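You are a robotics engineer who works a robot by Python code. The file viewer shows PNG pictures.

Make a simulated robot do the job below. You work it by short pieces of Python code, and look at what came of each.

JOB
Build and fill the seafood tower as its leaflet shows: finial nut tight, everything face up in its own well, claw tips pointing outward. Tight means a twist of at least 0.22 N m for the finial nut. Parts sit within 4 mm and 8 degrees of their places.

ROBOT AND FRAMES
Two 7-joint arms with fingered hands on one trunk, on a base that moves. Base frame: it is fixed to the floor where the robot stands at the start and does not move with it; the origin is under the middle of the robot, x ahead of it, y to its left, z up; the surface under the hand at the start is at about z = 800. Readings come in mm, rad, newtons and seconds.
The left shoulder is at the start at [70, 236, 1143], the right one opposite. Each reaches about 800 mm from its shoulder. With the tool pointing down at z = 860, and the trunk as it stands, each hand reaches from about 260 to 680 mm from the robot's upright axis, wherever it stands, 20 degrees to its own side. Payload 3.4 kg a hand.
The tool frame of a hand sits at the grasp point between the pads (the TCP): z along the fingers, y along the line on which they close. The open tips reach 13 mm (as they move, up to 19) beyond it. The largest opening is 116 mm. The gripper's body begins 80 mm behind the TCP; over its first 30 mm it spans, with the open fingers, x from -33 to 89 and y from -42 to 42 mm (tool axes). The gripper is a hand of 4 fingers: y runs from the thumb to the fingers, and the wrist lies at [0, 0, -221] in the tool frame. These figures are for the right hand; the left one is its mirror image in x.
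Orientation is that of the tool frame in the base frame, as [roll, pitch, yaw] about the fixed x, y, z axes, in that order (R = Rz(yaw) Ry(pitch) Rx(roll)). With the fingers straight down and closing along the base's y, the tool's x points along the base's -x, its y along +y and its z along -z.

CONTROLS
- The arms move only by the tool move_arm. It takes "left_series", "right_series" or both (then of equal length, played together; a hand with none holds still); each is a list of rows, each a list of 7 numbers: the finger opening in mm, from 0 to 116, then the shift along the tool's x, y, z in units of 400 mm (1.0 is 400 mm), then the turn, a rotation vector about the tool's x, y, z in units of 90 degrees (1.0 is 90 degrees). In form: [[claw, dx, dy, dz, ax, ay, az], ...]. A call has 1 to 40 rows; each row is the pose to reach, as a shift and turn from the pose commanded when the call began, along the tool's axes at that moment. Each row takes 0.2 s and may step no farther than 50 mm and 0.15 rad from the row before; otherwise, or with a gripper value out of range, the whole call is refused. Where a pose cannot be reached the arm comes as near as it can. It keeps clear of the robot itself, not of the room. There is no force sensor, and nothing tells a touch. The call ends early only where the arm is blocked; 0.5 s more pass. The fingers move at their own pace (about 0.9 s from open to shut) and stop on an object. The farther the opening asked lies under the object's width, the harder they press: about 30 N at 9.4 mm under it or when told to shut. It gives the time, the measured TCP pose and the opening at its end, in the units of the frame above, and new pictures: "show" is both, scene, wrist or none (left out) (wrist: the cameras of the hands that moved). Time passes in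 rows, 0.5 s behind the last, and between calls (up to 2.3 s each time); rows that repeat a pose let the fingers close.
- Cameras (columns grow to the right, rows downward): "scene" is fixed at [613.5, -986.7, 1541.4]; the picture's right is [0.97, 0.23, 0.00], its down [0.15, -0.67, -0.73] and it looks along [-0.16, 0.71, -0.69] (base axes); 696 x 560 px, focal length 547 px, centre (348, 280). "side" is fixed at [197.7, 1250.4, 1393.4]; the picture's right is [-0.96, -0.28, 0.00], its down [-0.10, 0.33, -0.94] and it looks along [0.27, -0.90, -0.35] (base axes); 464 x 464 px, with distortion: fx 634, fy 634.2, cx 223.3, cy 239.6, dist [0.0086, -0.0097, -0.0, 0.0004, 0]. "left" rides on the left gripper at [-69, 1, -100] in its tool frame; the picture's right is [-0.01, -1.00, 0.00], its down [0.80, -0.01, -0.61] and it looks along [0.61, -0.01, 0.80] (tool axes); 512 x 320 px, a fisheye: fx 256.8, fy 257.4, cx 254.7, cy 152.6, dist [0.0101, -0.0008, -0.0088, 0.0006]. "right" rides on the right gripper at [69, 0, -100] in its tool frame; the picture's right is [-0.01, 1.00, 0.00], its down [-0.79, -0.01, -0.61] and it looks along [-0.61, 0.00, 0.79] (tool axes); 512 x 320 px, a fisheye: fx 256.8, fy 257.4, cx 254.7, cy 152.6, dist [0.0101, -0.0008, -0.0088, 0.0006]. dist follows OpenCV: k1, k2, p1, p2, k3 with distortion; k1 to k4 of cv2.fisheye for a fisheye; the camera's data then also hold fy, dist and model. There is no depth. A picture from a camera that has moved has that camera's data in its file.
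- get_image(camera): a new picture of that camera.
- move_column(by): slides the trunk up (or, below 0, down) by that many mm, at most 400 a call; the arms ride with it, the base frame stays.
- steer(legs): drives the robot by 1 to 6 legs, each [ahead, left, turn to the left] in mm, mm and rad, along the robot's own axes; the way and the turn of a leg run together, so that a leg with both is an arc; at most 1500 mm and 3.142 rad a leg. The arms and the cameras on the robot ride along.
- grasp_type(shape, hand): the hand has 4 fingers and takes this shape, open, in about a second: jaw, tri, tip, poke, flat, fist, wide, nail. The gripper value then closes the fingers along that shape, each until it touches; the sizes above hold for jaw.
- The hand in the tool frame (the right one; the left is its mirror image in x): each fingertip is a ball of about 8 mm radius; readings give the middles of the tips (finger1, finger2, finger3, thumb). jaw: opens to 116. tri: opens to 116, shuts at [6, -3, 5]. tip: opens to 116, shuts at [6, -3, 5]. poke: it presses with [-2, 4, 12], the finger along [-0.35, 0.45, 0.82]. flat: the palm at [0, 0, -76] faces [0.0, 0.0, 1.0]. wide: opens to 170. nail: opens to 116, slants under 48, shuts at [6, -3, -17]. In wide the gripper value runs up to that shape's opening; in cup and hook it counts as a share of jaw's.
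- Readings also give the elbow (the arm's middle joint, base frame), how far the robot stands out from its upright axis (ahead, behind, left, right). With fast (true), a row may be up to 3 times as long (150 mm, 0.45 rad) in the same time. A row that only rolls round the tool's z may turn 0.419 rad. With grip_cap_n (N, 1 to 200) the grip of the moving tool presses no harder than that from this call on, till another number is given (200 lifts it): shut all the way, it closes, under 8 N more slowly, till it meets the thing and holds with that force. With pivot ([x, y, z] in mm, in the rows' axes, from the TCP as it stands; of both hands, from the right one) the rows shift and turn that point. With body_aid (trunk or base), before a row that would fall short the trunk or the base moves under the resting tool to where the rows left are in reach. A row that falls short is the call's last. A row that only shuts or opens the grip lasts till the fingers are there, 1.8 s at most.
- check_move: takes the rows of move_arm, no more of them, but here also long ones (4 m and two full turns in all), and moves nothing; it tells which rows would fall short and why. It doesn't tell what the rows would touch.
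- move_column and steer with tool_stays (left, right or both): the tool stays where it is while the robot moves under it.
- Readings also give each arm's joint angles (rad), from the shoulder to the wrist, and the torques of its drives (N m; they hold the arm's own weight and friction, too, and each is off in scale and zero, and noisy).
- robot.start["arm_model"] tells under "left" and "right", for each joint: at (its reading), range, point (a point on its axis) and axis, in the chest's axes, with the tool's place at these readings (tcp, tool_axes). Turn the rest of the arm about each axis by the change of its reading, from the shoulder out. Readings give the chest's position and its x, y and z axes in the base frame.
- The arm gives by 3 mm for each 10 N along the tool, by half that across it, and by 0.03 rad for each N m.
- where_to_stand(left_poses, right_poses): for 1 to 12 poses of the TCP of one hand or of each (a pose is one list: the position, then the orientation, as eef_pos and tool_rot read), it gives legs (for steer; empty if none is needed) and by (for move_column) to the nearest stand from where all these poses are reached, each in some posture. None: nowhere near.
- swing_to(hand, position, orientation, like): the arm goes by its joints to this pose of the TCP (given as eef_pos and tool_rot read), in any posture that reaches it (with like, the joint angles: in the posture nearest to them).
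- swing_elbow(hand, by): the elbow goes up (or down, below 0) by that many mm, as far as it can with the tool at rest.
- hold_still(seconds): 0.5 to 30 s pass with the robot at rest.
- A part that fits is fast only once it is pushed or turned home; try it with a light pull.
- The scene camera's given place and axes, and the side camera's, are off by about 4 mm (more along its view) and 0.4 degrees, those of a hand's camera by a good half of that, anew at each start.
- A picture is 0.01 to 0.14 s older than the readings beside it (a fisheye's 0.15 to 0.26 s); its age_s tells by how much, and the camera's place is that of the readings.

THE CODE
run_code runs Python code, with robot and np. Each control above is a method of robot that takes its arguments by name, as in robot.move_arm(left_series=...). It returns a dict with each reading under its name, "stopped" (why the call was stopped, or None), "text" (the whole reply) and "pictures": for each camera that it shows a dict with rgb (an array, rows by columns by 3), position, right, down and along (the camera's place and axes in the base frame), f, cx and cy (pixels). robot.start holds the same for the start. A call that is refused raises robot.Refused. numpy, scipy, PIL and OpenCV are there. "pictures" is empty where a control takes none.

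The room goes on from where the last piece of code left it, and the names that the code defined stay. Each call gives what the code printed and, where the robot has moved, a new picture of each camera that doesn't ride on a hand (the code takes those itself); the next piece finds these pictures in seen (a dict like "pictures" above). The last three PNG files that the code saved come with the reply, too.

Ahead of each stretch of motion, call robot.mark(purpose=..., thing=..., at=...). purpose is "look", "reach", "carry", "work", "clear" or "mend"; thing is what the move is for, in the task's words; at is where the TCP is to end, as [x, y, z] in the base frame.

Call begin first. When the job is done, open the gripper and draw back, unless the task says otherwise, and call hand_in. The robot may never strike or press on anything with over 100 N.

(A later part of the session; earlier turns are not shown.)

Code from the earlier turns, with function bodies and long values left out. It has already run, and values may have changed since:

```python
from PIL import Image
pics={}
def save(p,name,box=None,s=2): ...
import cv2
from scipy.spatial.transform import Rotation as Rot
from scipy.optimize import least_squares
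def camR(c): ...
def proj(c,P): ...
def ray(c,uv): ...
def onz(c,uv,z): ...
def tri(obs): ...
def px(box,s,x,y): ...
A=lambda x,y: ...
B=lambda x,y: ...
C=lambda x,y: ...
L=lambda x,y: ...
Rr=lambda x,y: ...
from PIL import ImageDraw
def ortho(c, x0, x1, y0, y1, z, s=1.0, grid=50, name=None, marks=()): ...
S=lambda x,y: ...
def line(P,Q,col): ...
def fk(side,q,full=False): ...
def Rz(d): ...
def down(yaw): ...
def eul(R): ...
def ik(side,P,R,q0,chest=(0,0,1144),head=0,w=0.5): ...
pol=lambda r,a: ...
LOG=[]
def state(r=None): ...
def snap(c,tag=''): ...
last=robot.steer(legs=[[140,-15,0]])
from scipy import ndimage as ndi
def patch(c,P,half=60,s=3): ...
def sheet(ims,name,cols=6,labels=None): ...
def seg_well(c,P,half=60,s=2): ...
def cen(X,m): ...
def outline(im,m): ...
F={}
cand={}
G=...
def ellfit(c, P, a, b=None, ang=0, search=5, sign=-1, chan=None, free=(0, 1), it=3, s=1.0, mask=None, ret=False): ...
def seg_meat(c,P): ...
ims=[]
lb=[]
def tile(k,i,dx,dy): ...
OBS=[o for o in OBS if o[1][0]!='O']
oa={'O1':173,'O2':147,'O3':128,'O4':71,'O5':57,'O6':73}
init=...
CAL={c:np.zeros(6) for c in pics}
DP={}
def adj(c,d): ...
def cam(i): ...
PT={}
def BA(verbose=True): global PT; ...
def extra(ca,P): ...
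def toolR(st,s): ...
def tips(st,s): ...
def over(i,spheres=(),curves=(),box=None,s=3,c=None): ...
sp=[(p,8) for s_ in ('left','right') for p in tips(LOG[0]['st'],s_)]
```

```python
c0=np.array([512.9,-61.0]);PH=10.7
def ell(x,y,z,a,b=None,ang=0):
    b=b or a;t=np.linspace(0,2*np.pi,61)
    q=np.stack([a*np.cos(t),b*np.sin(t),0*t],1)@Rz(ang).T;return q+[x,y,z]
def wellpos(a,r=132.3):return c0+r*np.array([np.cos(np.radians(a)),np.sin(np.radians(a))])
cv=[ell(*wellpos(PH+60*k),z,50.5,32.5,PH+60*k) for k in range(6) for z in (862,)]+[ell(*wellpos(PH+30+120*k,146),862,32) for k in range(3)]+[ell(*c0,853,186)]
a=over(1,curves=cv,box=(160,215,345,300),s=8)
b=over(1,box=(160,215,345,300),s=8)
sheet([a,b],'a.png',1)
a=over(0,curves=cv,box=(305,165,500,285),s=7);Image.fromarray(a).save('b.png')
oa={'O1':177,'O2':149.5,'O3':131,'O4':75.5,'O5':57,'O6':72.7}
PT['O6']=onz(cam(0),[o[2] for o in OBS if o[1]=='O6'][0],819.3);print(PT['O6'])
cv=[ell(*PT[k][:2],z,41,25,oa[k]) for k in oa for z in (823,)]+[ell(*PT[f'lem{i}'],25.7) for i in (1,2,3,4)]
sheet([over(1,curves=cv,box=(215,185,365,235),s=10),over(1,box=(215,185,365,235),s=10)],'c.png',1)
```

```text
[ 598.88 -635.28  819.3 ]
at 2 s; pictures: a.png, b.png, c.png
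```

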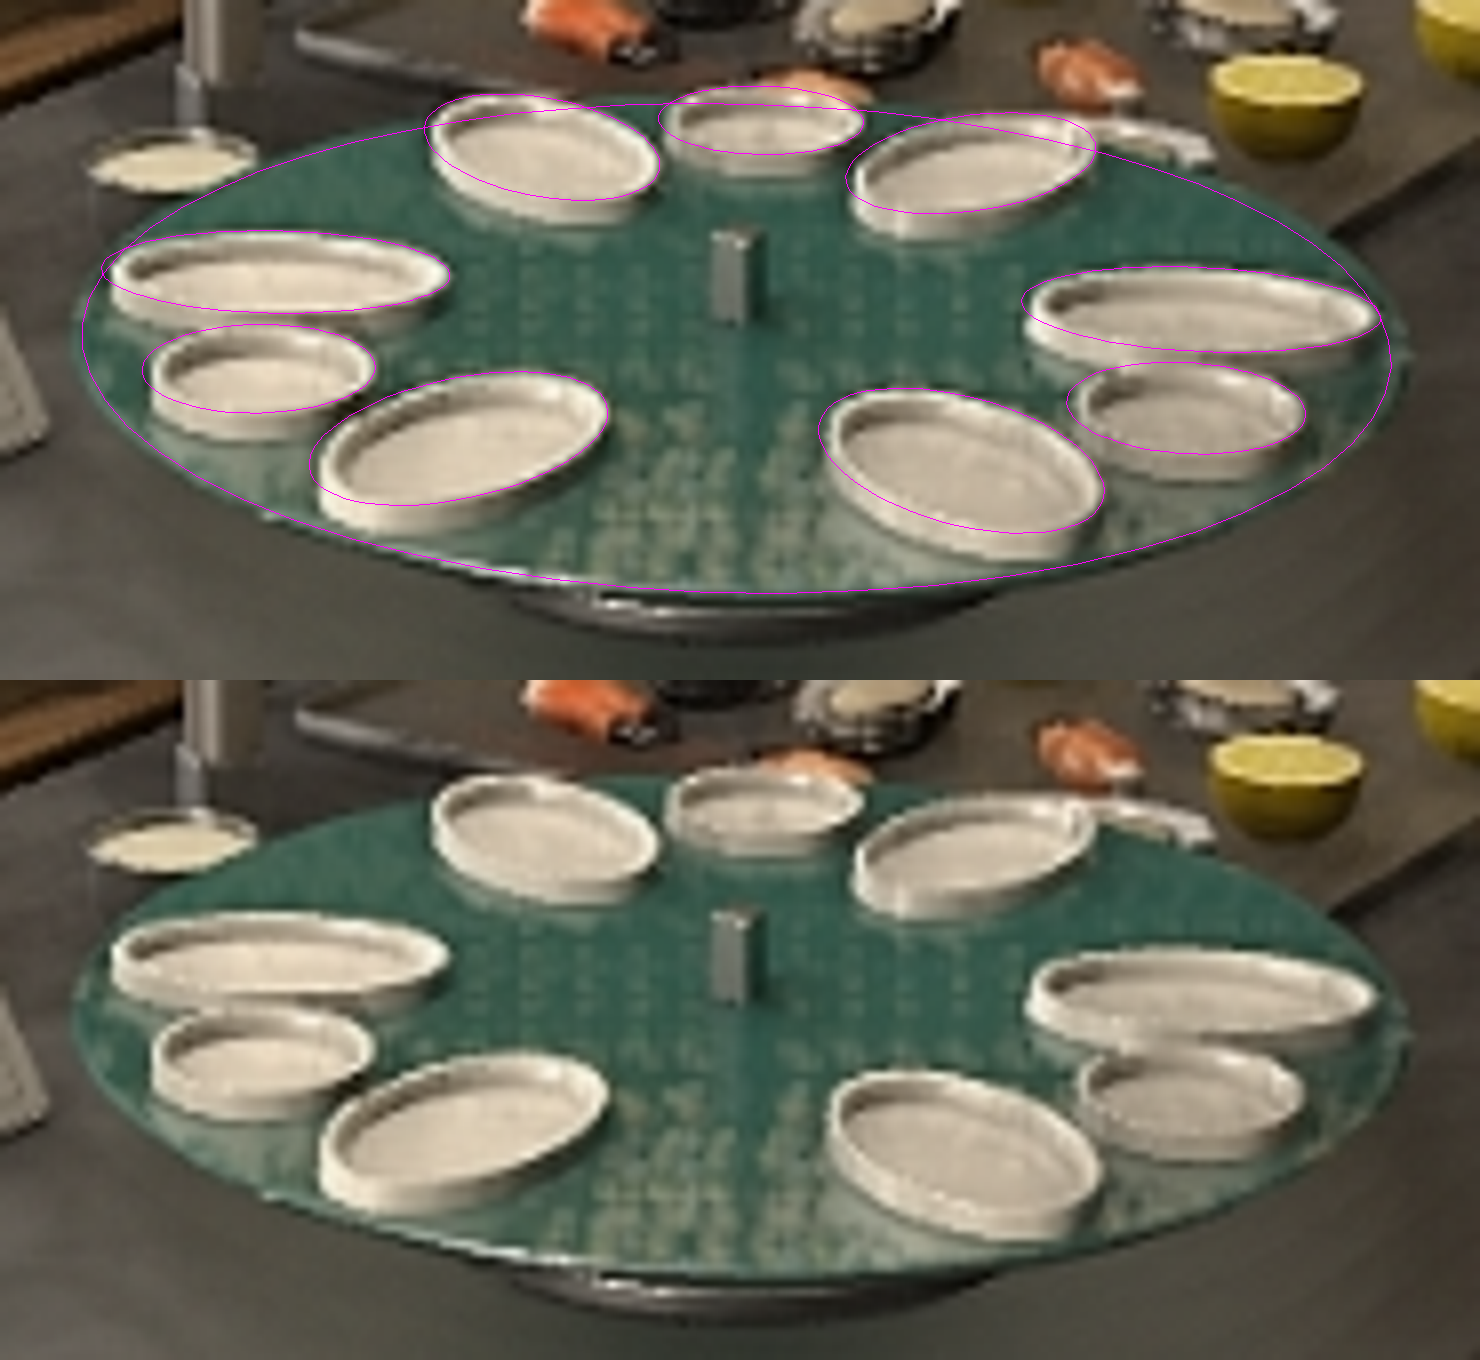

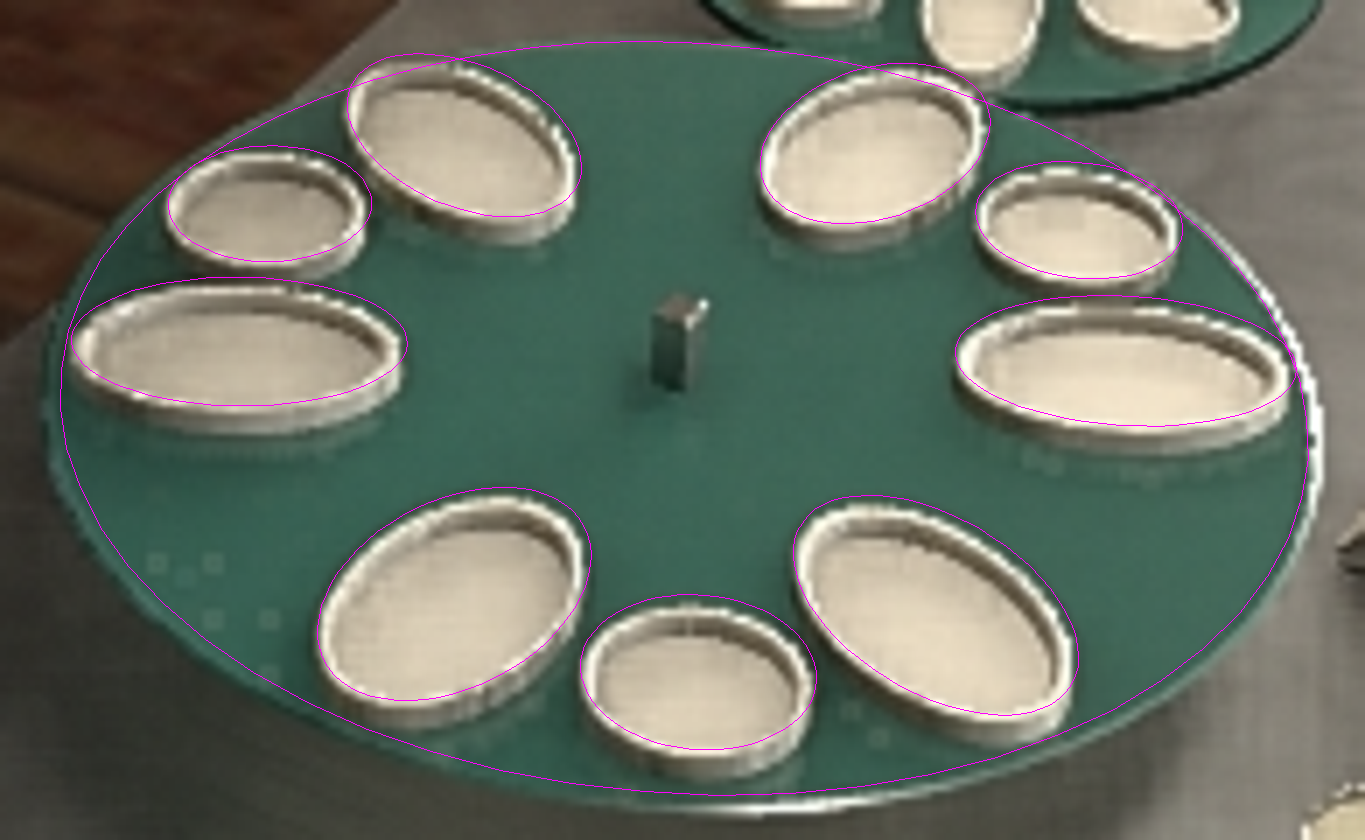

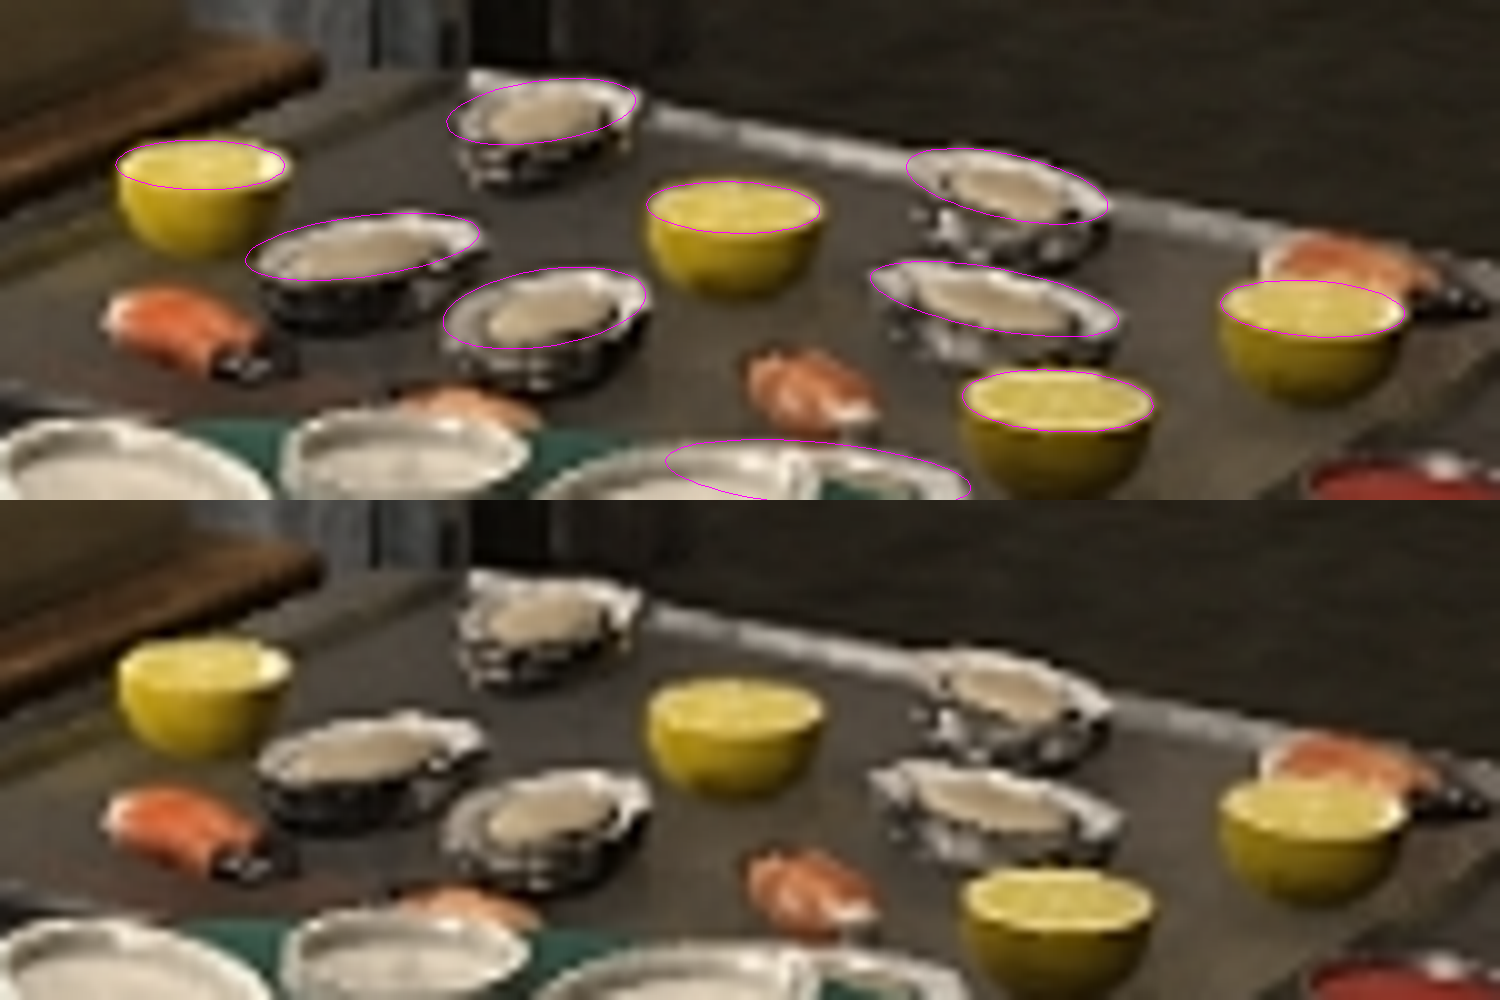

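```python
def meas(s,st=None):
    st=st or last;return np.array(st[s+'_eef_pos'],float),toolR(st,s)
def yawof(R):return np.degrees(np.arctan2(-R[1,0],-R[0,0]))
CMD={'left':[np.array([635.5,-20.5,1100.8]),down(.1)],'right':[np.array([418.2,-398.5,1103.6]),down(.1)]}
GRIP={'left':116.,'right':116.}
def path(s,wps,v=42,w=.135,blend=45,n=None,slow_end=.25,slow_start=.4,start=None):
    # wps: (pos, R or None, grip or None); corners are rounded; turn and grip run along the way
    P=[np.array((start or CMD[s])[0],float)];Rs=[(start or CMD[s])[1]];g=[GRIP[s]]
    for p,R,gr in wps:
        P.append(np.array(p,float));Rs.append(Rs[-1] if R is None else R);g.append(g[-1] if gr is None else gr)
    rv=[np.zeros(3)]
    X=[]  # state: pos, accumulated rotvec (base axes), grip
    for i in range(1,len(P)):rv.append(rv[-1]+Rot.from_matrix(Rs[i]@Rs[i-1].T).as_rotvec())
    X=np.c_[np.array(P),np.array(rv),g]
    L=np.maximum(np.linalg.norm(np.diff(X[:,:3],axis=0),axis=1),1e-6);D=[X[0]]
    for i in range(1,len(X)-1):
        a=X[i]+(X[i-1]-X[i])*min(.5,blend/L[i-1]);b=X[i]+(X[i+1]-X[i])*min(.5,blend/L[i])
        D+=list(np.linspace(D[-1],a,20))[1:]
        D+=[(1-t)**2*a+2*t*(1-t)*X[i]+t*t*b for t in np.linspace(0,1,20)[1:]]
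    D+=list(np.linspace(D[-1],X[-1],20))[1:];D=np.array(D);d=np.diff(D,axis=0)
    cst=np.r_[0,np.cumsum(np.maximum(np.linalg.norm(d[:,:3],axis=1)/v,np.linalg.norm(d[:,3:6],axis=1)/w)+1e-9)]
    T=cst[-1]
    for m in range(1,200):
        st=np.array([min(1,slow_start+.35*i,slow_end+.3*(m-1-i)) for i in range(m)])
        if st.sum()>=T and (n is None or m>=n):break
    u=np.cumsum(st)/st.sum()*T
    S=np.stack([np.interp(u,cst,D[:,k]) for k in range(7)],1)
    out=[]
    for j,x in enumerate(S):out.append((x[:3],Rot.from_rotvec(x[3:6]).as_matrix()@Rs[0],x[6]))
    # remove the small end mismatch of summed turns
    e=Rot.from_matrix(Rs[-1]@out[-1][1].T).as_rotvec()
    return [(p,Rot.from_rotvec(e*(j+1)/len(out)).as_matrix()@R,gg) for j,(p,R,gg) in enumerate(out)]
def rows(s,poses):
    p0,R0_=CMD[s]
    return [[float(np.clip(g,0,116)),*(R0_.T@(p-p0)/400).tolist(),*(Rot.from_matrix(R0_.T@R).as_rotvec()/(np.pi/2)).tolist()] for p,R,g in poses]
HIST=[]
def go(check=False,**kw):
    global last
    ser={s:kw.pop(s) for s in ('left','right') if s in kw}
    a={s+'_series':rows(s,p) for s,p in ser.items()}
    if check:
        r=robot.check_move(**a);print(r['text']);return r
    last=robot.move_arm(**a,**kw)
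    for s,p in ser.items():
        CMD[s]=[p[-1][0].copy(),p[-1][1].copy()];GRIP[s]=float(p[-1][2])
        P,R=meas(s);er=Rot.from_matrix(R@CMD[s][1].T).as_rotvec()
        HIST.append((s,CMD[s][0].copy(),CMD[s][1].copy(),last))
        print(s,len(p),'rows; at',P,'yaw %.1f'%yawof(R),'err',P-CMD[s][0],np.degrees(er),'w',last[s+'_grip_width'],'q',np.array(last[s+'_joint angles']),'chest z',last['chest position'][2])
    if last['stopped']:print('STOPPED',last['text']);raise RuntimeError('stopped')
    return last
pr_=path('right',[((585,-470,960),down(52),80),((618.8,-482.7,872),down(57),76)],blend=80)
pl_=path('left',[((590,340,1070),down(0),None)],n=len(pr_))
if len(pl_)>len(pr_):pr_=path('right',[((585,-470,960),down(52),80),((618.8,-482.7,872),down(57),76)],blend=80,n=len(pl_))
print(len(pl_),len(pr_))
r=go(check=True,left=pl_,right=pr_)
# whole oyster round as long rows
seq=[(618.8,-482.7,825,57),(*wellpos(70.7),876,70.7),(599,-635,825,72.7),(*wellpos(250.7),876,70.7),(555,-442,825,75.5),(*wellpos(310.7),876,130.7),(446.5,-599,825,131),(*wellpos(130.7),876,130.7)]
r=go(check=True,right=[(np.array(q[:3]),down(q[3]),70) for q in seq])
seq=[(433,-488,825,149.5),(*wellpos(10.7),876,175),(455,-325,825,177),(*wellpos(190.7),876,175),(*wellpos(160.7,146),885,160)]
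r=go(check=True,right=[(np.array(q[:3]),down(q[3]),70) for q in seq])
```

```text
11 11
every row is in reach
left fingertips at the last pose, as now bent (base frame): [[607.0, 407.0, 1066.0], [569.0, 407.0, 1066.0], [570.0, 275.0, 1066.0], [608.0, 275.0, 1066.0]]
right fingertips at the last pose, as now bent (base frame): [[552.0, -461.0, 867.0], [573.0, -429.0, 866.0], [684.0, -501.0, 866.0], [663.0, -533.0, 866.0]]
right hand would fall short: row 2 (row 2: the arm would meet the other arm; short by 162.0 mm and 0.07 rad; another posture of the arm reaches the last pose; with body_aid the robot looks for a place from which the rows are in reach)
right fingertips at the last pose, as now bent (base frame): [[387.0, -17.0, 871.0], [362.0, 12.0, 871.0], [462.0, 98.0, 871.0], [487.0, 69.0, 871.0]]
right hand would fall short: row 2, 3, 4 (row 2: the arm would meet the other arm; short by 105.0 mm and 0.105 rad; another posture of the arm reaches the last pose; with body_aid the robot looks for a place from which the rows are in reach)
right fingertips at the last pose, as now bent (base frame): [[369.0, -80.0, 880.0], [333.0, -67.0, 880.0], [378.0, 57.0, 880.0], [414.0, 44.0, 880.0]]
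at 2 s; pictures: scene, side
```

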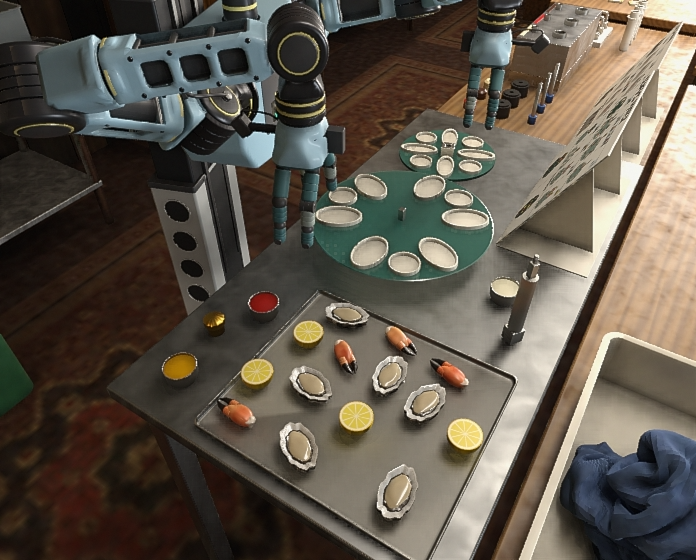

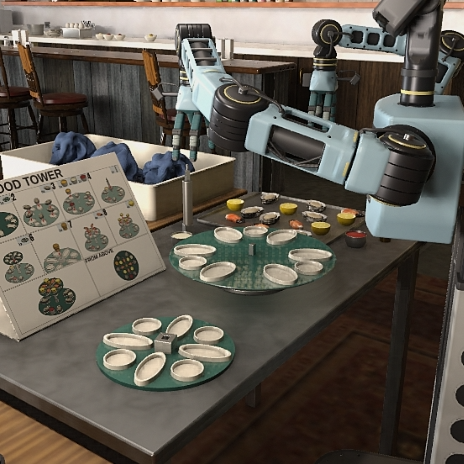

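```python
robot.mark(purpose='reach',thing='oyster',at=[619,-483,872])
go(left=pl_,right=pr_)
print(last['right_fingertips'],last['right_elbow'])
p=snap('right','hoverO5');i5=len(LOG)-1
snap('left','park');il=len(LOG)-1
def viewO(i,k,xy=None):
    P=PT[k];par,r=ellfit(cam(i),P,25.5,15.2,oa[k],search=3,free=(0,1,2,3,4));print(k,'fit',par,round(r,2),'prior',P,oa[k]);return par
par=viewO(i5,'O5')
Image.fromarray(over(i5,[(q,8) for q in tips(last,'right')],[ell(*PT['O5'],25.5,15.2,oa['O5']),ell(*PT['O5'][:2],822,41,25,oa['O5']),ell(*PT['lem4'],25.7),ell(*PT['lem3'],25.7)],s=2.5)).save('a.png')
save(LOG[il]['p'],'b.png')
```

```text
left 11 rows; at [ 588.9  340.1 1071.1] yaw 0.3 err [-1.1  0.1  1.1] [0.15 0.11 0.26] w 115.8 q [ 1.92  1.19 -1.53  1.7  -1.39  1.91 -1.02] chest z 1143.1
right 11 rows; at [ 618.2 -480.1  869. ] yaw 57.1 err [-0.6  2.6 -3. ] [-0.05  0.14  0.1 ] w 76.7 q [-0.86  2.09  0.39  1.45 -1.13  1.11  0.68] chest z 1143.1
[[18.7, 46.3, 3.7], [-19.8, 46.1, 4.1], [-19.4, -45.8, 4.9], [18.8, -46.3, 5.3]] [338.3, -481.6, 1216.8]
O5 fit [ 620.37 -479.89   26.15   15.83   56.95] 0.3 prior [ 618.83 -482.69  819.46] 57
at 6 s; pictures: scene, side, a.png, b.png
```

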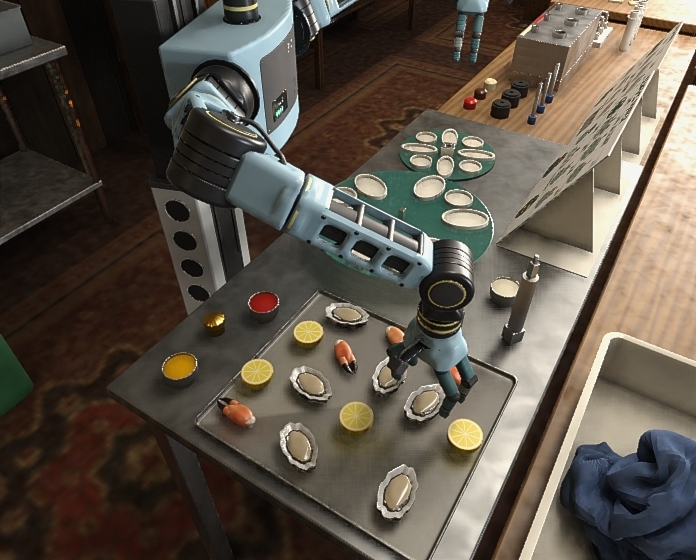

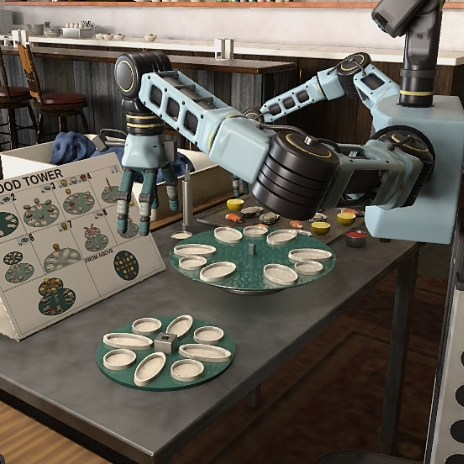

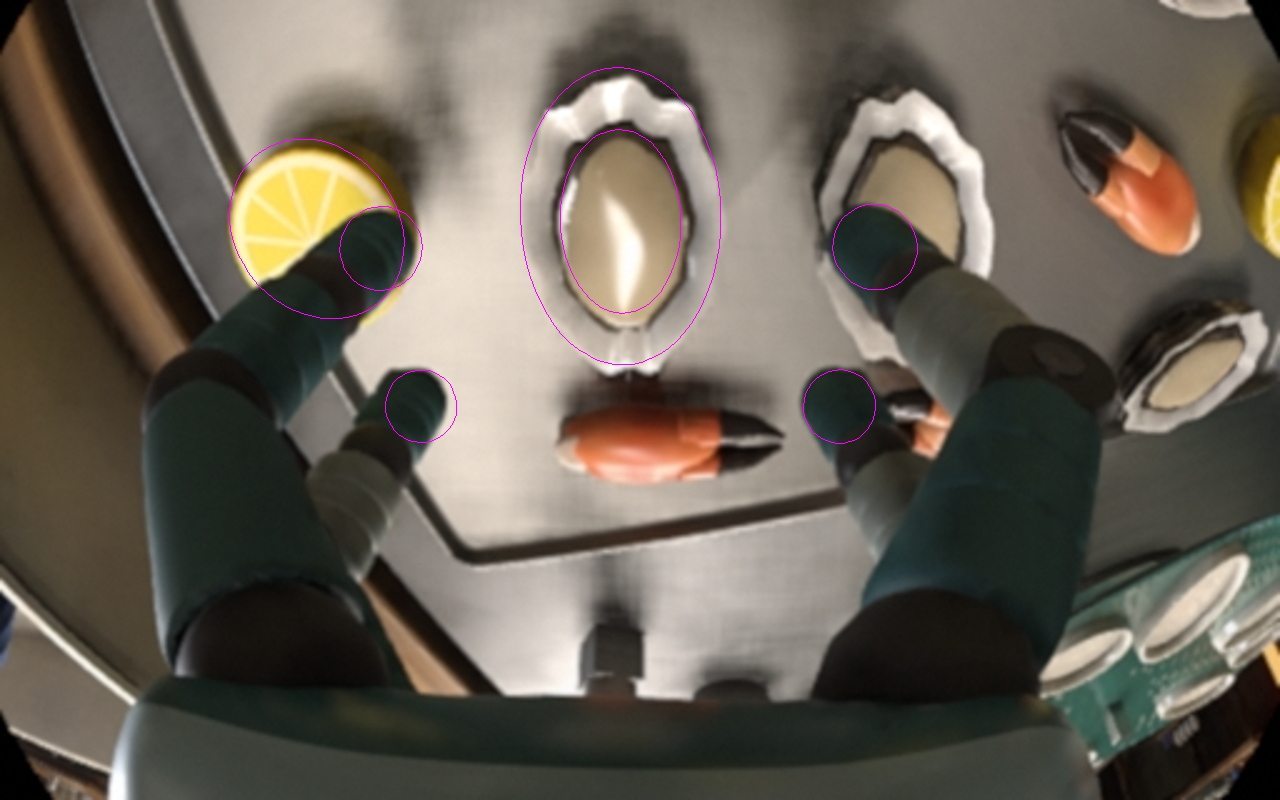

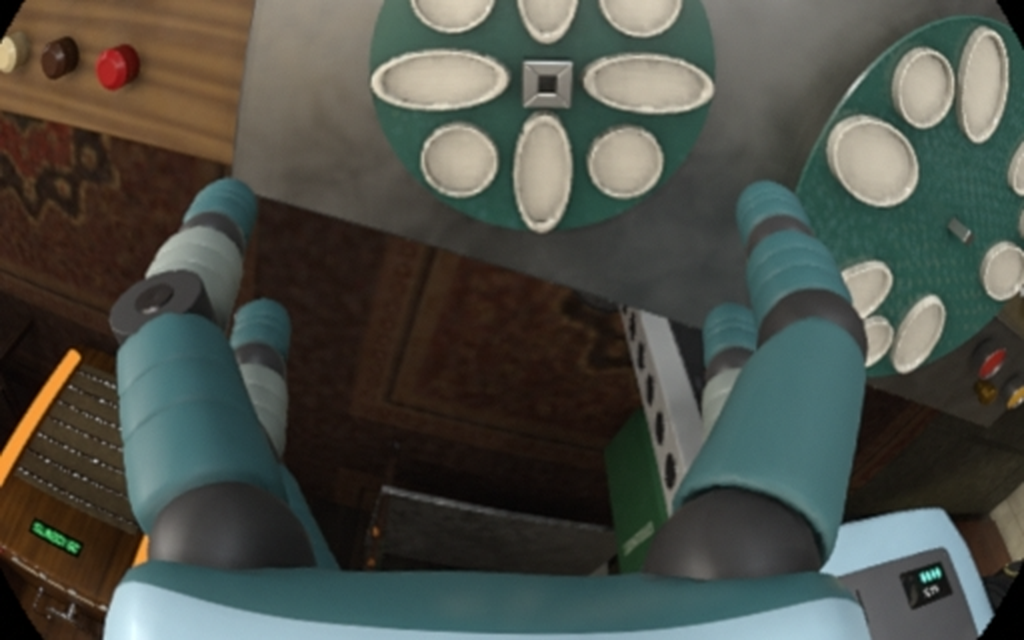

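```python
MNT={}
for i in range(2,len(LOG)):
    e=LOG[i];s=e['cam'];P,R=meas(s,e['st'])
    t=R.T@(e['p']['position']-P);Rc=camR(e['p'])@R
    print(i,s,t,Rc.round(4).ravel().tolist())
    MNT.setdefault(s,(t,Rc))
def tcp_of(i):
    e=LOG[i];t,Rc=MNT[e['cam']];R=Rc.T@camR(e['p']);R=R  # base<-tool
    R=camR(e['p']).T@Rc
    return e['p']['position']-R@t,R
print(tcp_of(i5)[0],yawof(tcp_of(i5)[1]))
print(robot.get_image(camera='right')['text'])
seq=[(618.8,-482.7,825,57),(*wellpos(70.7),876,70.7),(599,-635,825,72.7),(*wellpos(250.7),876,70.7),(555,-442,825,75.5),(*wellpos(310.7),876,130.7),(446.5,-599,825,131),(*wellpos(130.7),876,130.7)]
r=go(check=True,right=[(np.array(q[:3]),down(q[3]),70) for q in seq])
seq=[(433,-488,825,149.5),(*wellpos(10.7),876,190),(455,-325,825,177),(*wellpos(190.7),876,190),(*wellpos(160.7,146),885,160)]
r=go(check=True,right=[(np.array(q[:3]),down(q[3]),70) for q in seq])
```

```text
2 left [-68.4   -0.35 -98.7 ] [-0.0068, -1.0, -0.0, 0.7939, -0.0054, -0.6081, 0.608, -0.0042, 0.7939]
3 right [ 71.2   -0.62 -99.56] [-0.0104, 0.9999, -0.0012, -0.7944, -0.0089, -0.6074, -0.6074, -0.0054, 0.7944]
4 left [-68.7    0.34 -99.84] [-0.0078, -1.0, -0.0007, 0.7958, -0.0057, -0.6055, 0.6055, -0.0053, 0.7958]
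5 right [ 69.3    1.21 -99.13] [-0.0091, 1.0, 0.0002, -0.7956, -0.0071, -0.6058, -0.6058, -0.0057, 0.7956]
6 right [  69.32    0.59 -100.56] [-0.0104, 0.9999, 0.0002, -0.7939, -0.0082, -0.608, -0.608, -0.0065, 0.7939]
7 left [-68.3    0.74 -99.64] [-0.0075, -1.0, -0.0033, 0.796, -0.004, -0.6053, 0.6052, -0.0072, 0.796]
[ 618.38 -477.88  870.06] 57.09577469958565
taken
right hand would fall short: row 2, 3 (row 2: joint 1, 2 at its end (1 is at the shoulder); short by 220.0 mm and 0.105 rad; another posture of the arm reaches the last pose; with body_aid the robot looks for a place from which the rows are in reach)
right fingertips at the last pose, as now bent (base frame): [[402.0, -4.0, 872.0], [378.0, 25.0, 872.0], [447.0, 85.0, 871.0], [472.0, 56.0, 871.0]]
right hand would fall short: row 4, 5 (row 4: joint 4 at its end (1 is at the shoulder); short by 171.0 mm and 0.14 rad; another posture of the arm reaches the last pose; with body_aid the robot looks for a place from which the rows are in reach)
right fingertips at the last pose, as now bent (base frame): [[376.0, -61.0, 881.0], [340.0, -48.0, 881.0], [371.0, 38.0, 880.0], [407.0, 25.0, 880.0]]
at 6 s; pictures: scene, side
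```

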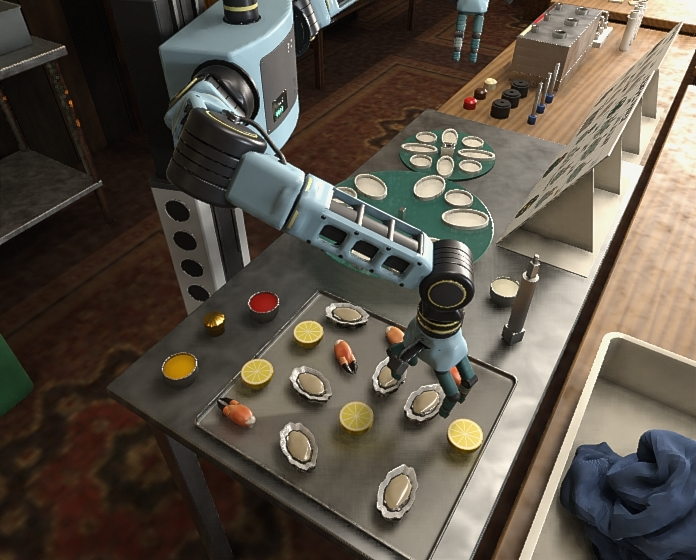

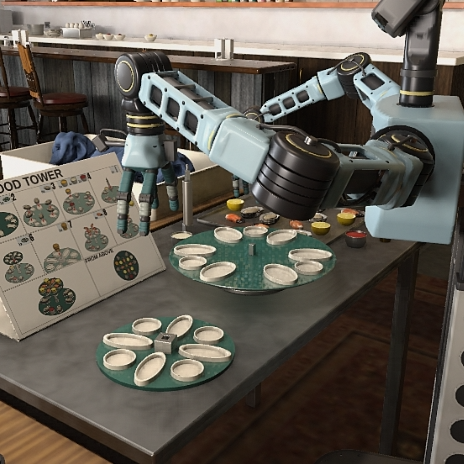

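```python
CH=np.array([140.3,-16.0,1143.3])
qn=np.array(last['right_joint angles'])
P,R=fk('right',qn);print(P+CH,meas('right')[0])
def sim(qa,qb,s='right',n=11,ch=None):
    for t in np.linspace(0,1,n):
        P,R,pts=fk(s,qa+(qb-qa)*t,True)
        print('  %.1f'%t,(P+(CH if ch is None else ch)).round(),'tilt %.0f'%np.degrees(np.arccos(-R[2,2])),'yaw %.0f'%yawof(R),'elbow',(pts[3]+CH).round())
for Pa,ya,Pb,yb,like in [((619,-482,930),57,(*wellpos(70.7),950),70.7,[1.46,.09,-1.6,1.49,-1.68,1.53,1.7]),
   ((619,-482,930),57,(619,-482,930),57,[1.6,.9,-1.6,1.4,-1.5,1.5,1.]),
   ((530,-500,950),57,(530,-400,950),57,[1.6,.9,-1.6,1.4,-1.5,1.5,1.])]:
    qa,e=ik('right',Pa,down(ya),qn,CH);qb,e2=ik('right',Pb,down(yb),np.array(like),CH)
    print(qa,qb,round(e,1),round(e2,1));sim(qa,qb)
```

```text
[ 614.65 -481.63  873.57] [ 618.2 -480.1  869. ]
[-0.74  2.1   0.4   1.44 -1.11  1.25  0.66] [ 1.57  0.03 -1.49  1.45 -1.58  1.65  1.76] 0.0 0.0
code19:8: RuntimeWarning: invalid value encountered in arccos
  print('  %.1f'%t,(P+(CH if ch is None else ch)).round(),'tilt %.0f'%np.degrees(np.arccos(-R[2,2])),'yaw %.0f'%yawof(R),'elbow',(pts[3]+CH).round())
  0.0 [ 619. -482.  930.] tilt nan yaw 57 elbow [ 326. -481. 1236.]
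  0.1 [ 575. -536.  920.] tilt 5 yaw 41 elbow [ 277. -508. 1211.]
  0.2 [ 543. -542.  884.] tilt 12 yaw 29 elbow [ 244. -522. 1167.]
  0.3 [ 535. -503.  839.] tilt 22 yaw 20 elbow [ 235. -522. 1113.]
  0.4 [ 550. -428.  807.] tilt 31 yaw 18 elbow [ 251. -509. 1061.]
  0.5 [ 577. -329.  799.] tilt 38 yaw 20 elbow [ 290. -483. 1021.]
  0.6 [ 600. -221.  818.] tilt 42 yaw 28 elbow [ 342. -445. 1003.]
  0.7 [ 606. -119.  854.] tilt 40 yaw 39 elbow [ 398. -398. 1011.]
  0.8 [596. -34. 895.] tilt 32 yaw 51 elbow [ 445. -345. 1042.]
  0.9 [575.  27. 928.] tilt 18 yaw 63 elbow [ 475. -288. 1090.]
  1.0 [557.  64. 950.] tilt nan yaw 71 elbow [ 482. -231. 1148.]
[-0.74  2.1   0.4   1.44 -1.11  1.25  0.66] [ 1.62  1.28 -1.62  1.44 -1.55  1.58  0.74] 0.0 0.0
  0.0 [ 619. -482.  930.] tilt nan yaw 57 elbow [ 326. -481. 1236.]
  0.1 [ 592. -538.  950.] tilt 2 yaw 50 elbow [ 291. -495. 1238.]
  0.2 [ 561. -576.  954.] tilt 3 yaw 44 elbow [ 261. -506. 1230.]
  0.3 [ 536. -596.  945.] tilt 2 yaw 40 elbow [ 238. -515. 1213.]
  0.4 [ 522. -599.  927.] tilt 4 yaw 38 elbow [ 225. -521. 1191.]
  0.5 [ 520. -588.  908.] tilt 6 yaw 37 elbow [ 223. -524. 1168.]
  0.6 [ 529. -567.  892.] tilt 8 yaw 39 elbow [ 231. -525. 1148.]
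  0.7 [ 548. -542.  885.] tilt 9 yaw 43 elbow [ 247. -522. 1133.]
  0.8 [ 571. -516.  889.] tilt 8 yaw 47 elbow [ 269. -518. 1128.]
  0.9 [ 596. -495.  904.] tilt 5 yaw 52 elbow [ 293. -512. 1133.]
  1.0 [ 619. -482.  930.] tilt nan yaw 57 elbow [ 315. -504. 1149.]
[-0.09  2.15 -0.28  1.78 -1.02  1.14  0.6 ] [ 1.65  1.52 -1.56  2.02 -1.53  1.64  1.08] 0.0 0.0
  0.0 [ 530. -500.  950.] tilt nan yaw 57 elbow [ 248. -483. 1285.]
  0.1 [ 511. -511.  950.] tilt 1 yaw 53 elbow [ 223. -493. 1272.]
  0.2 [ 496. -513.  945.] tilt 3 yaw 49 elbow [ 204. -502. 1254.]
  0.3 [ 486. -507.  938.] tilt 5 yaw 47 elbow [ 191. -510. 1234.]
  0.4 [ 483. -496.  930.] tilt 7 yaw 46 elbow [ 185. -516. 1212.]
  0.5 [ 484. -480.  924.] tilt 9 yaw 47 elbow [ 186. -520. 1191.]
  0.6 [ 489. -462.  921.] tilt 9 yaw 48 elbow [ 192. -523. 1173.]
  0.7 [ 498. -443.  921.] tilt 9 yaw 50 elbow [ 203. -525. 1159.]
  0.8 [ 508. -426.  927.] tilt 7 yaw 52 elbow [ 218. -525. 1149.]
  0.9 [ 519. -411.  936.] tilt 4 yaw 55 elbow [ 234. -524. 1146.]
  1.0 [ 530. -400.  950.] tilt nan yaw 57 elbow [ 252. -522. 1148.]
at 6 s; pictures: none, as the robot has not moved
```

```python
import re,ast
def cmdpose(s):
    out=[]
    for d in ([0,0,0],[2,0,0],[0,2,0],[0,0,-2]):
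        t=robot.check_move(**{s+'_series':[[GRIP[s],*d,0,0,0]]})['text']
        out.append(np.array(ast.literal_eval(re.search(r'\(base frame\): (\[\[.*\]\])',t).group(1))).mean(0))
    o=np.array(out);R=np.stack([(o[1]-o[0])/800,(o[2]-o[0])/800,-(o[3]-o[0])/800],1)
    return o[0]-R@np.mean(last[s+'_fingertips'],0),R,t
r=robot.check_move(right_series=[[76,0,0,0,0,0,0]]);print(r)
for k in range(2):
    P,R,t=cmdpose('right');print(P,R.round(4).tolist(),yawof(R))
print(t)
print(meas('right')[1].round(4).tolist())
```

```text
{'stopped': None, 'text': 'every row is in reach\nright fingertips at the last pose, as now bent (base frame): [[569.0, -472.0, 867.0], [590.0, -440.0, 867.0], [667.0, -490.0, 866.0], [646.0, -522.0, 866.0]]', 'every row is in reach': '', 'right fingertips at the last pose, as now bent (base frame)': [[569.0, -472.0, 867.0], [590.0, -440.0, 867.0], [667.0, -490.0, 866.0], [646.0, -522.0, 866.0]], 'pictures': {}}
[ 617.84 -481.4   871.  ] [[-0.5434, -0.8397, -0.0009], [-0.84, 0.5438, 0.0006], [0.0006, 0.0012, -1.0]] 57.09917634268117
[ 617.84 -481.4   871.  ] [[-0.5434, -0.8397, -0.0009], [-0.84, 0.5438, 0.0006], [0.0006, 0.0012, -1.0]] 57.09917634268117
right hand would fall short: row 1 (row 1: joint 2, 6 at its end (1 is at the shoulder); short by 424.0 mm and 0.0 rad; no clear posture reaches the last pose from here; with body_aid the robot looks for a place from which the rows are in reach)
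right fingertips at the last pose, as now bent (base frame): [[570.0, -472.0, 1667.0], [590.0, -441.0, 1667.0], [668.0, -491.0, 1666.0], [647.0, -522.0, 1666.0]]
[[-0.5432, -0.8396, -0.0024], [-0.8396, 0.5432, -0.0008], [0.002, 0.0016, -1.0]]
at 6 s; pictures: scene, side
```

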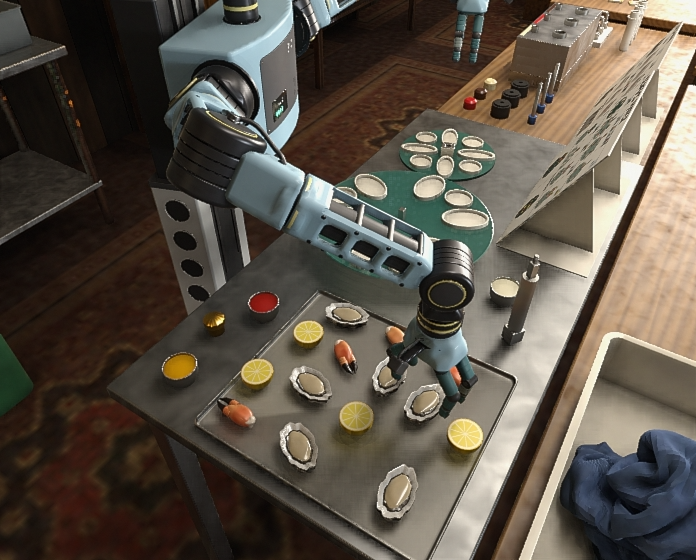

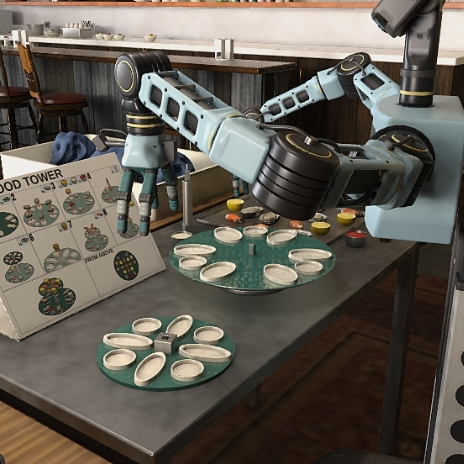

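```python
def orth(R):
    U,_,V=np.linalg.svd(R);return U@V
def sync(s):
    P,R,_=cmdpose(s);R=orth(R);d=P-CMD[s][0];CMD[s]=[P,R];return d
print(sync('right'),sync('left'))
def mounts():
    for s,nom in (('left',[-69,1,-100]),('right',[69,0,-100])):
        ts=[];Rs=[]
        for e in LOG:
            if e['cam']==s:
                p=e.setdefault('raw',e['p']);P,R=meas(s,e['st']);ts.append(R.T@(p['position']-P));Rs.append(camR(p)@R)
        t=np.mean(ts,0);MNT[s]=(np.array(nom)+np.clip(t-nom,-.4,.4),orth(np.mean(Rs,0)))
def fuse(e):
    s=e['cam'];t,Rc=MNT[s];p=e.setdefault('raw',e['p']);P,R=meas(s,e['st'])
    R2=camR(p).T@Rc;Rf=orth(R+R2+(e['cmd'][1]*.7 if 'cmd' in e else 0));P2=p['position']-Rf@t
    Pf=(P+P2)/2
    if 'cmd' in e and np.linalg.norm(e['cmd'][0]-Pf)<3:Pf=(2*Pf+.5*e['cmd'][0])/2.5
    o=dict(p);o['position']=Pf+Rf@t;o['right'],o['down'],o['along']=Rc@Rf.T;e['p']=o;e['tcp']=(Pf,Rf)
def snap(c,tag=''):
    p=robot.get_image(camera=c)['pictures'][c]
    e=dict(cam=c,p=p,st=last,tag=tag);LOG.append(e)
    if c in('left','right'):
        e['raw']=p;e['cmd']=[x.copy() for x in CMD[c]];fuse(e)
    return len(LOG)-1
LOG[6]['cmd']=[x.copy() for x in CMD['right']];LOG[7]['cmd']=[x.copy() for x in CMD['left']]
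def refuse():
    mounts()
    for e in LOG:
        if e['cam'] in('left','right'):fuse(e)
refuse();print(MNT,LOG[6]['tcp'][0])
def addO(i,k,sg=.6,**kw):
    P=PT[k];par,r=ellfit(cam(i),P,25.5,15.2,oa[k],search=3,free=(0,1,2,3,4),**kw);print(k,'fit',par,round(r,2),'prior',P,oa[k])
    if sg:OBS.append((i,k,proj(cam(i),[par[0],par[1],P[2]])[0],sg))
    return par
def addC(i,k,r0,sg=.5,search=4,**kw):
    P=PT[k];par,r=ellfit(cam(i),P,r0,search=search,free=(0,1,2),**kw);print(k,'fit',par,round(r,2),'prior',P)
    if sg:OBS.append((i,k,proj(cam(i),[par[0],par[1],P[2]])[0],sg))
    return par
addO(6,'O5');addO(6,'O1')
addC(6,'lem4',25.7,sg=.8,chan=(.5,.5,-.3),mask=lambda a:(a>190)|(a<10))
for k,a in (('s135',0),('s225',0),('t270',0),('t90',0),('t180',0),('w71',0),('r41',0),('w11',0)):
    P=PT.get(k,F[k]);im,X,m=seg_well(cam(7),P,60,1.25);c,ax,an=cen(X,m);print(k,c,ax,an)
    if k[0]=='s' or k in('t180','w71'):OBS.append((7,k,proj(cam(7),c)[0],.4))
OBS.append((7,'hubtop',px((0,0),2,547.5,83),.5))
BA()
```

```text
[-0.96  1.3  -1.  ] [-1.55  0.84  1.07]
{'left': (array([-68.6,   0.6, -99.6]), array([[-0.01, -1.  , -0.  ],
       [ 0.8 , -0.01, -0.61],
       [ 0.61, -0.01,  0.8 ]])), 'right': (array([ 69.4 ,   0.39, -99.75]), array([[-0.01,  1.  , -0.  ],
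       [-0.79, -0.01, -0.61],
       [-0.61, -0.01,  0.79]]))} [ 618.11 -480.27  869.75]
O5 fit [ 620.2  -480.37   26.09   15.8    56.87] 0.3 prior [ 618.83 -482.69  819.46] 57
O1 fit [ 455.13 -321.36   26.34   14.12  175.44] 0.48 prior [ 455.02 -325.32  819.25] 177
lem4 fit [ 683.94 -528.63   26.54   26.54    0.  ] 0.09 prior [ 682.06 -531.05  828.22]
s135 [516.56 374.98 811.38] [60.36 58.45] 177.6665654300622
s225 [518.08 250.29 812.  ] [60.15 58.54] 40.671515905355704
t270 [580.21 238.86 810.09] [99.16 46.  ] 89.58230857260186
t90 [578.71 387.9  812.  ] [98.25 45.84] 90.75194670157212
t180 [505.83 312.72 812.  ] [99.72 44.96] 1.4864309714167234
w71 [556.43  61.22 858.08] [109.58  64.71] 70.2275077422419
r41 [624.03  30.99 858.18] [73.52 63.82] 82.01510666774726
w11 [643.96 -41.24 858.  ] [103.14  73.95] 17.40926580787692
rms 0.3575390548488821
scene [-2.23 -1.39 -3.55 -2.23  0.23 -2.64] [2.01 2.07 2.62 1.9  2.   2.06]
side [ 1.43  1.23 -0.54  3.77 -2.06  4.08] [2.39 2.54 4.   1.69 1.53 2.8 ]
left [ 1.39  0.62  1.49  1.94 -1.5  -0.04] [1.19 1.23 1.46 2.33 1.87 1.71]
right [ 2.92  0.68  1.34  1.04 -4.34 -0.9 ] [1.09 1.2  1.45 2.06 2.06 1.95]
O1 [ 454.93 -323.76  820.51] [1.11 1.06 1.6 ] [(0, 0.0), (3, 0.2), (5, 0.1), (6, 0.1)]
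O2 [ 433.06 -486.25  820.41] [1.15 1.19 1.67] [(0, 0.2), (3, 0.1), (5, 0.1), (4, 0.3)]
O3 [ 446.28 -596.73  820.45] [1.23 1.38 1.68] [(0, 0.2), (3, 0.1), (5, 0.1)]
O4 [ 554.46 -440.4   820.45] [1.13 1.2  1.66] [(0, 0.1), (5, 0.2), (4, 0.2)]
O5 [ 618.26 -480.94  820.7 ] [1.05 1.15 1.65] [(0, 0.2), (5, 0.1), (4, 0.1), (6, 0.1)]
hubtop [578.86 313.5  828.13] [1.27 1.47 1.83] [(0, 0.5), (1, 0.5), (2, 0.2), (4, 0.7), (7, 0.3)]
lem1 [ 400.64 -387.27  829.34] [1.08 1.03 1.61] [(0, 0.2), (3, 0.1), (5, 0.2), (1, 0.0)]
lem2 [ 342.99 -488.34  829.33] [1.18 1.18 1.62] [(0, 0.0), (3, 0.1), (4, 0.3), (1, 0.0)]
lem3 [ 518.39 -534.5   829.29] [1.08 1.21 1.62] [(0, 0.1), (3, 0.1), (5, 0.1), (4, 0.1), (1, 0.1)]
lem4 [ 681.26 -528.95  829.41] [1.12 1.24 1.61] [(0, 0.0), (3, 0.1), (5, 0.2), (4, 0.2), (1, 0.2), (6, 0.3)]
pegtop [512.7  -60.96 878.92] [1.2  1.31 1.88] [(0, 0.4), (1, 0.1), (2, 0.3)]
posttop [ 750.54 -294.31  991.8 ] [1.4  1.51 1.84] [(0, 0.3), (1, 0.5), (5, 0.5)]
r161 [375.83 -12.23 859.69] [1.23 1.15 1.59] [(2, 0.0), (4, 0.1), (5, 0.3)]
r41 [622.59  35.07 859.78] [1.1  1.23 1.7 ] [(4, 0.0), (0, 0.4)]
red [ 301.45 -337.69  831.38] [1.25 1.22 1.86] [(0, 0.3), (3, 0.3), (1, 0.1)]
s135 [515.84 376.04 812.65] [1.31 1.54 1.79] [(2, 0.1), (4, 0.1), (0, 0.3), (1, 0.4), (7, 0.2)]
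s225 [517.7  251.53 813.38] [1.27 1.42 1.89] [(2, 0.1), (7, 0.1)]
s315 [641.29 254.72 811.65] [1.37 3.14 3.92] [(4, 0.0), (0, 0.0)]
s45 [640.07 378.45 812.8 ] [1.38 1.89 1.93] [(4, 0.0), (0, 0.1), (1, 0.1)]
t180 [505.14 313.65 812.68] [1.35 1.49 1.99] [(2, 0.0), (7, 0.1)]
t270 [579.45 240.71 811.82] [1.56 2.78 3.58] [(4, 0.0), (0, 0.0)]
w131 [427.16  39.46 859.69] [1.22 1.19 1.71] [(2, 0.0), (4, 0.0)]
w191 [383.68 -84.9  859.69] [1.22 1.1  1.66] [(2, 0.0), (4, 0.1), (5, 0.3)]
w251 [ 469.27 -185.17  859.46] [1.15 1.21 1.66] [(2, 0.0), (0, 0.4)]
w311 [ 598.64 -160.82  859.7 ] [1.06 1.12 1.66] [(4, 0.0), (0, 0.3)]
w71 [555.94  64.54 859.98] [1.11 1.22 1.61] [(4, 0.1), (0, 0.3), (7, 0.2)]
white [ 733.35 -197.97  830.72] [1.3  1.45 1.87] [(0, 0.3), (1, 0.2), (3, 0.5)]
yel [ 216.8 -506.8  831.6] [1.62 1.78 2.12] [(0, 0.1), (1, 0.1)]
at 6 s; pictures: scene, side
```

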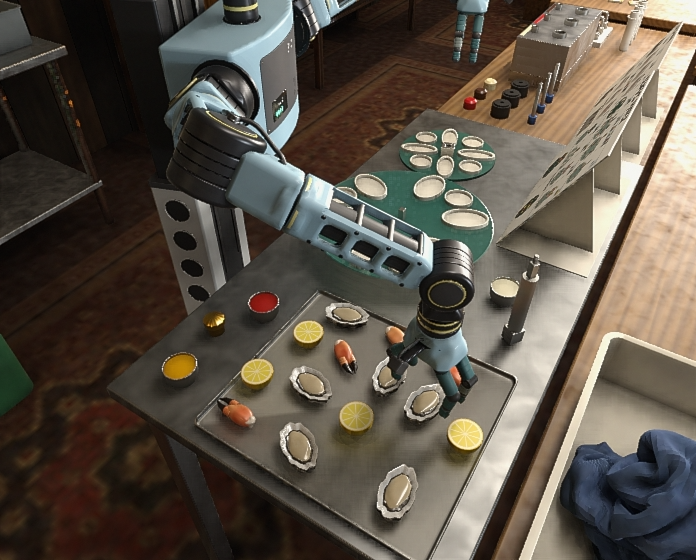

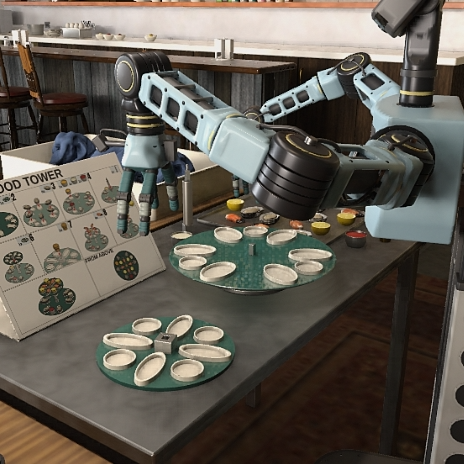

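```python
def updplate():
    global c0,PH
    ks=[k for k in PT if re.fullmatch(r'[wr]\d+',k)]
    def f(x):
        return np.concatenate([PT[k][:2]-x[:2]-(x[3] if k[0]=='w' else x[4])*np.array([np.cos(np.radians(int(k[1:])-11+x[2])),np.sin(np.radians(int(k[1:])-11+x[2]))]) for k in ks])
    s=least_squares(f,[513,-61,10.7,132,146]);c0=s.x[:2];PH=s.x[2];print('plate',s.x,abs(s.fun).max());return s.x
PL=updplate();RW,RR=PL[3:]
def hold(s,g,n=1):return [(CMD[s][0].copy(),CMD[s][1].copy(),g)]*n
def shut(p,g=0,n=1):return p+[(p[-1][0],p[-1][1],g)]*n
g=PT['O5'];W=wellpos(PH+240,RW)
pa=path('right',[((g[0],g[1]-.5,850),None,57),((g[0],g[1]-.5,825.3),down(57),57)],v=20,blend=5)
pb=path('right',[((g[0],g[1],905),None,0),((*W,930),down(PH+60),0),((*W,900),None,0)],start=[pa[-1][0],pa[-1][1]])
pc=path('right',[((470,-400,930),down(110),60),((446,-597,872),down(131),60)],start=[pb[-1][0],pb[-1][1]])
pd=path('right',[((470,-300,930),down(131),60),((*wellpos(130.7),900),down(131),60)],start=[pc[-1][0],pc[-1][1]])
print(len(pa),len(pb),len(pc),len(pd))
go(check=True,right=(pa+pb+pc+pd)[::2])
robot.mark(purpose='reach',thing='oyster',at=[618,-481,825])
go(right=shut(pa),grip_cap_n=10)
print(last['right_fingertips'])
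i=snap('right','gripO5')
Image.fromarray(over(i,[(q,8) for q in tips(last,'right')],[ell(*PT['O5'],25.5,15.2,oa['O5'])],s=2.5)).save('a.png')
addO(i,'O5',sg=0)
```

```text
plate [512.83 -60.31  10.76 131.89 145.3 ] 0.6099730291819867
5 13 13 18
right hand would fall short: row 23, 24, 25 (row 23: joint 1, 2 at its end (1 is at the shoulder); short by 22.0 mm and 0.0 rad; another posture of the arm reaches the last pose; with body_aid the robot looks for a place from which the rows are in reach)
right fingertips at the last pose, as now bent (base frame): [[404.0, -4.0, 897.0], [379.0, 25.0, 897.0], [449.0, 85.0, 896.0], [474.0, 56.0, 896.0]]
right 6 rows; at [ 619.2 -482.2  825.3] yaw 57.1 err [ 0.94 -0.76  0.  ] [-0.05  0.14  0.1 ] w 38.2 q [-1.    2.13  0.4   1.41 -1.11  1.    0.66] chest z 1143.1
[[19.4, 26.3, 5.7], [-18.4, 26.7, 5.0], [-19.2, -27.6, 4.0], [18.6, -26.2, 3.9]]
O5 fit [ 618.82 -481.64   25.61   15.55   56.31] 0.28 prior [ 618.26 -480.94  820.7 ] 57
at 8 s; pictures: scene, side, a.png
```

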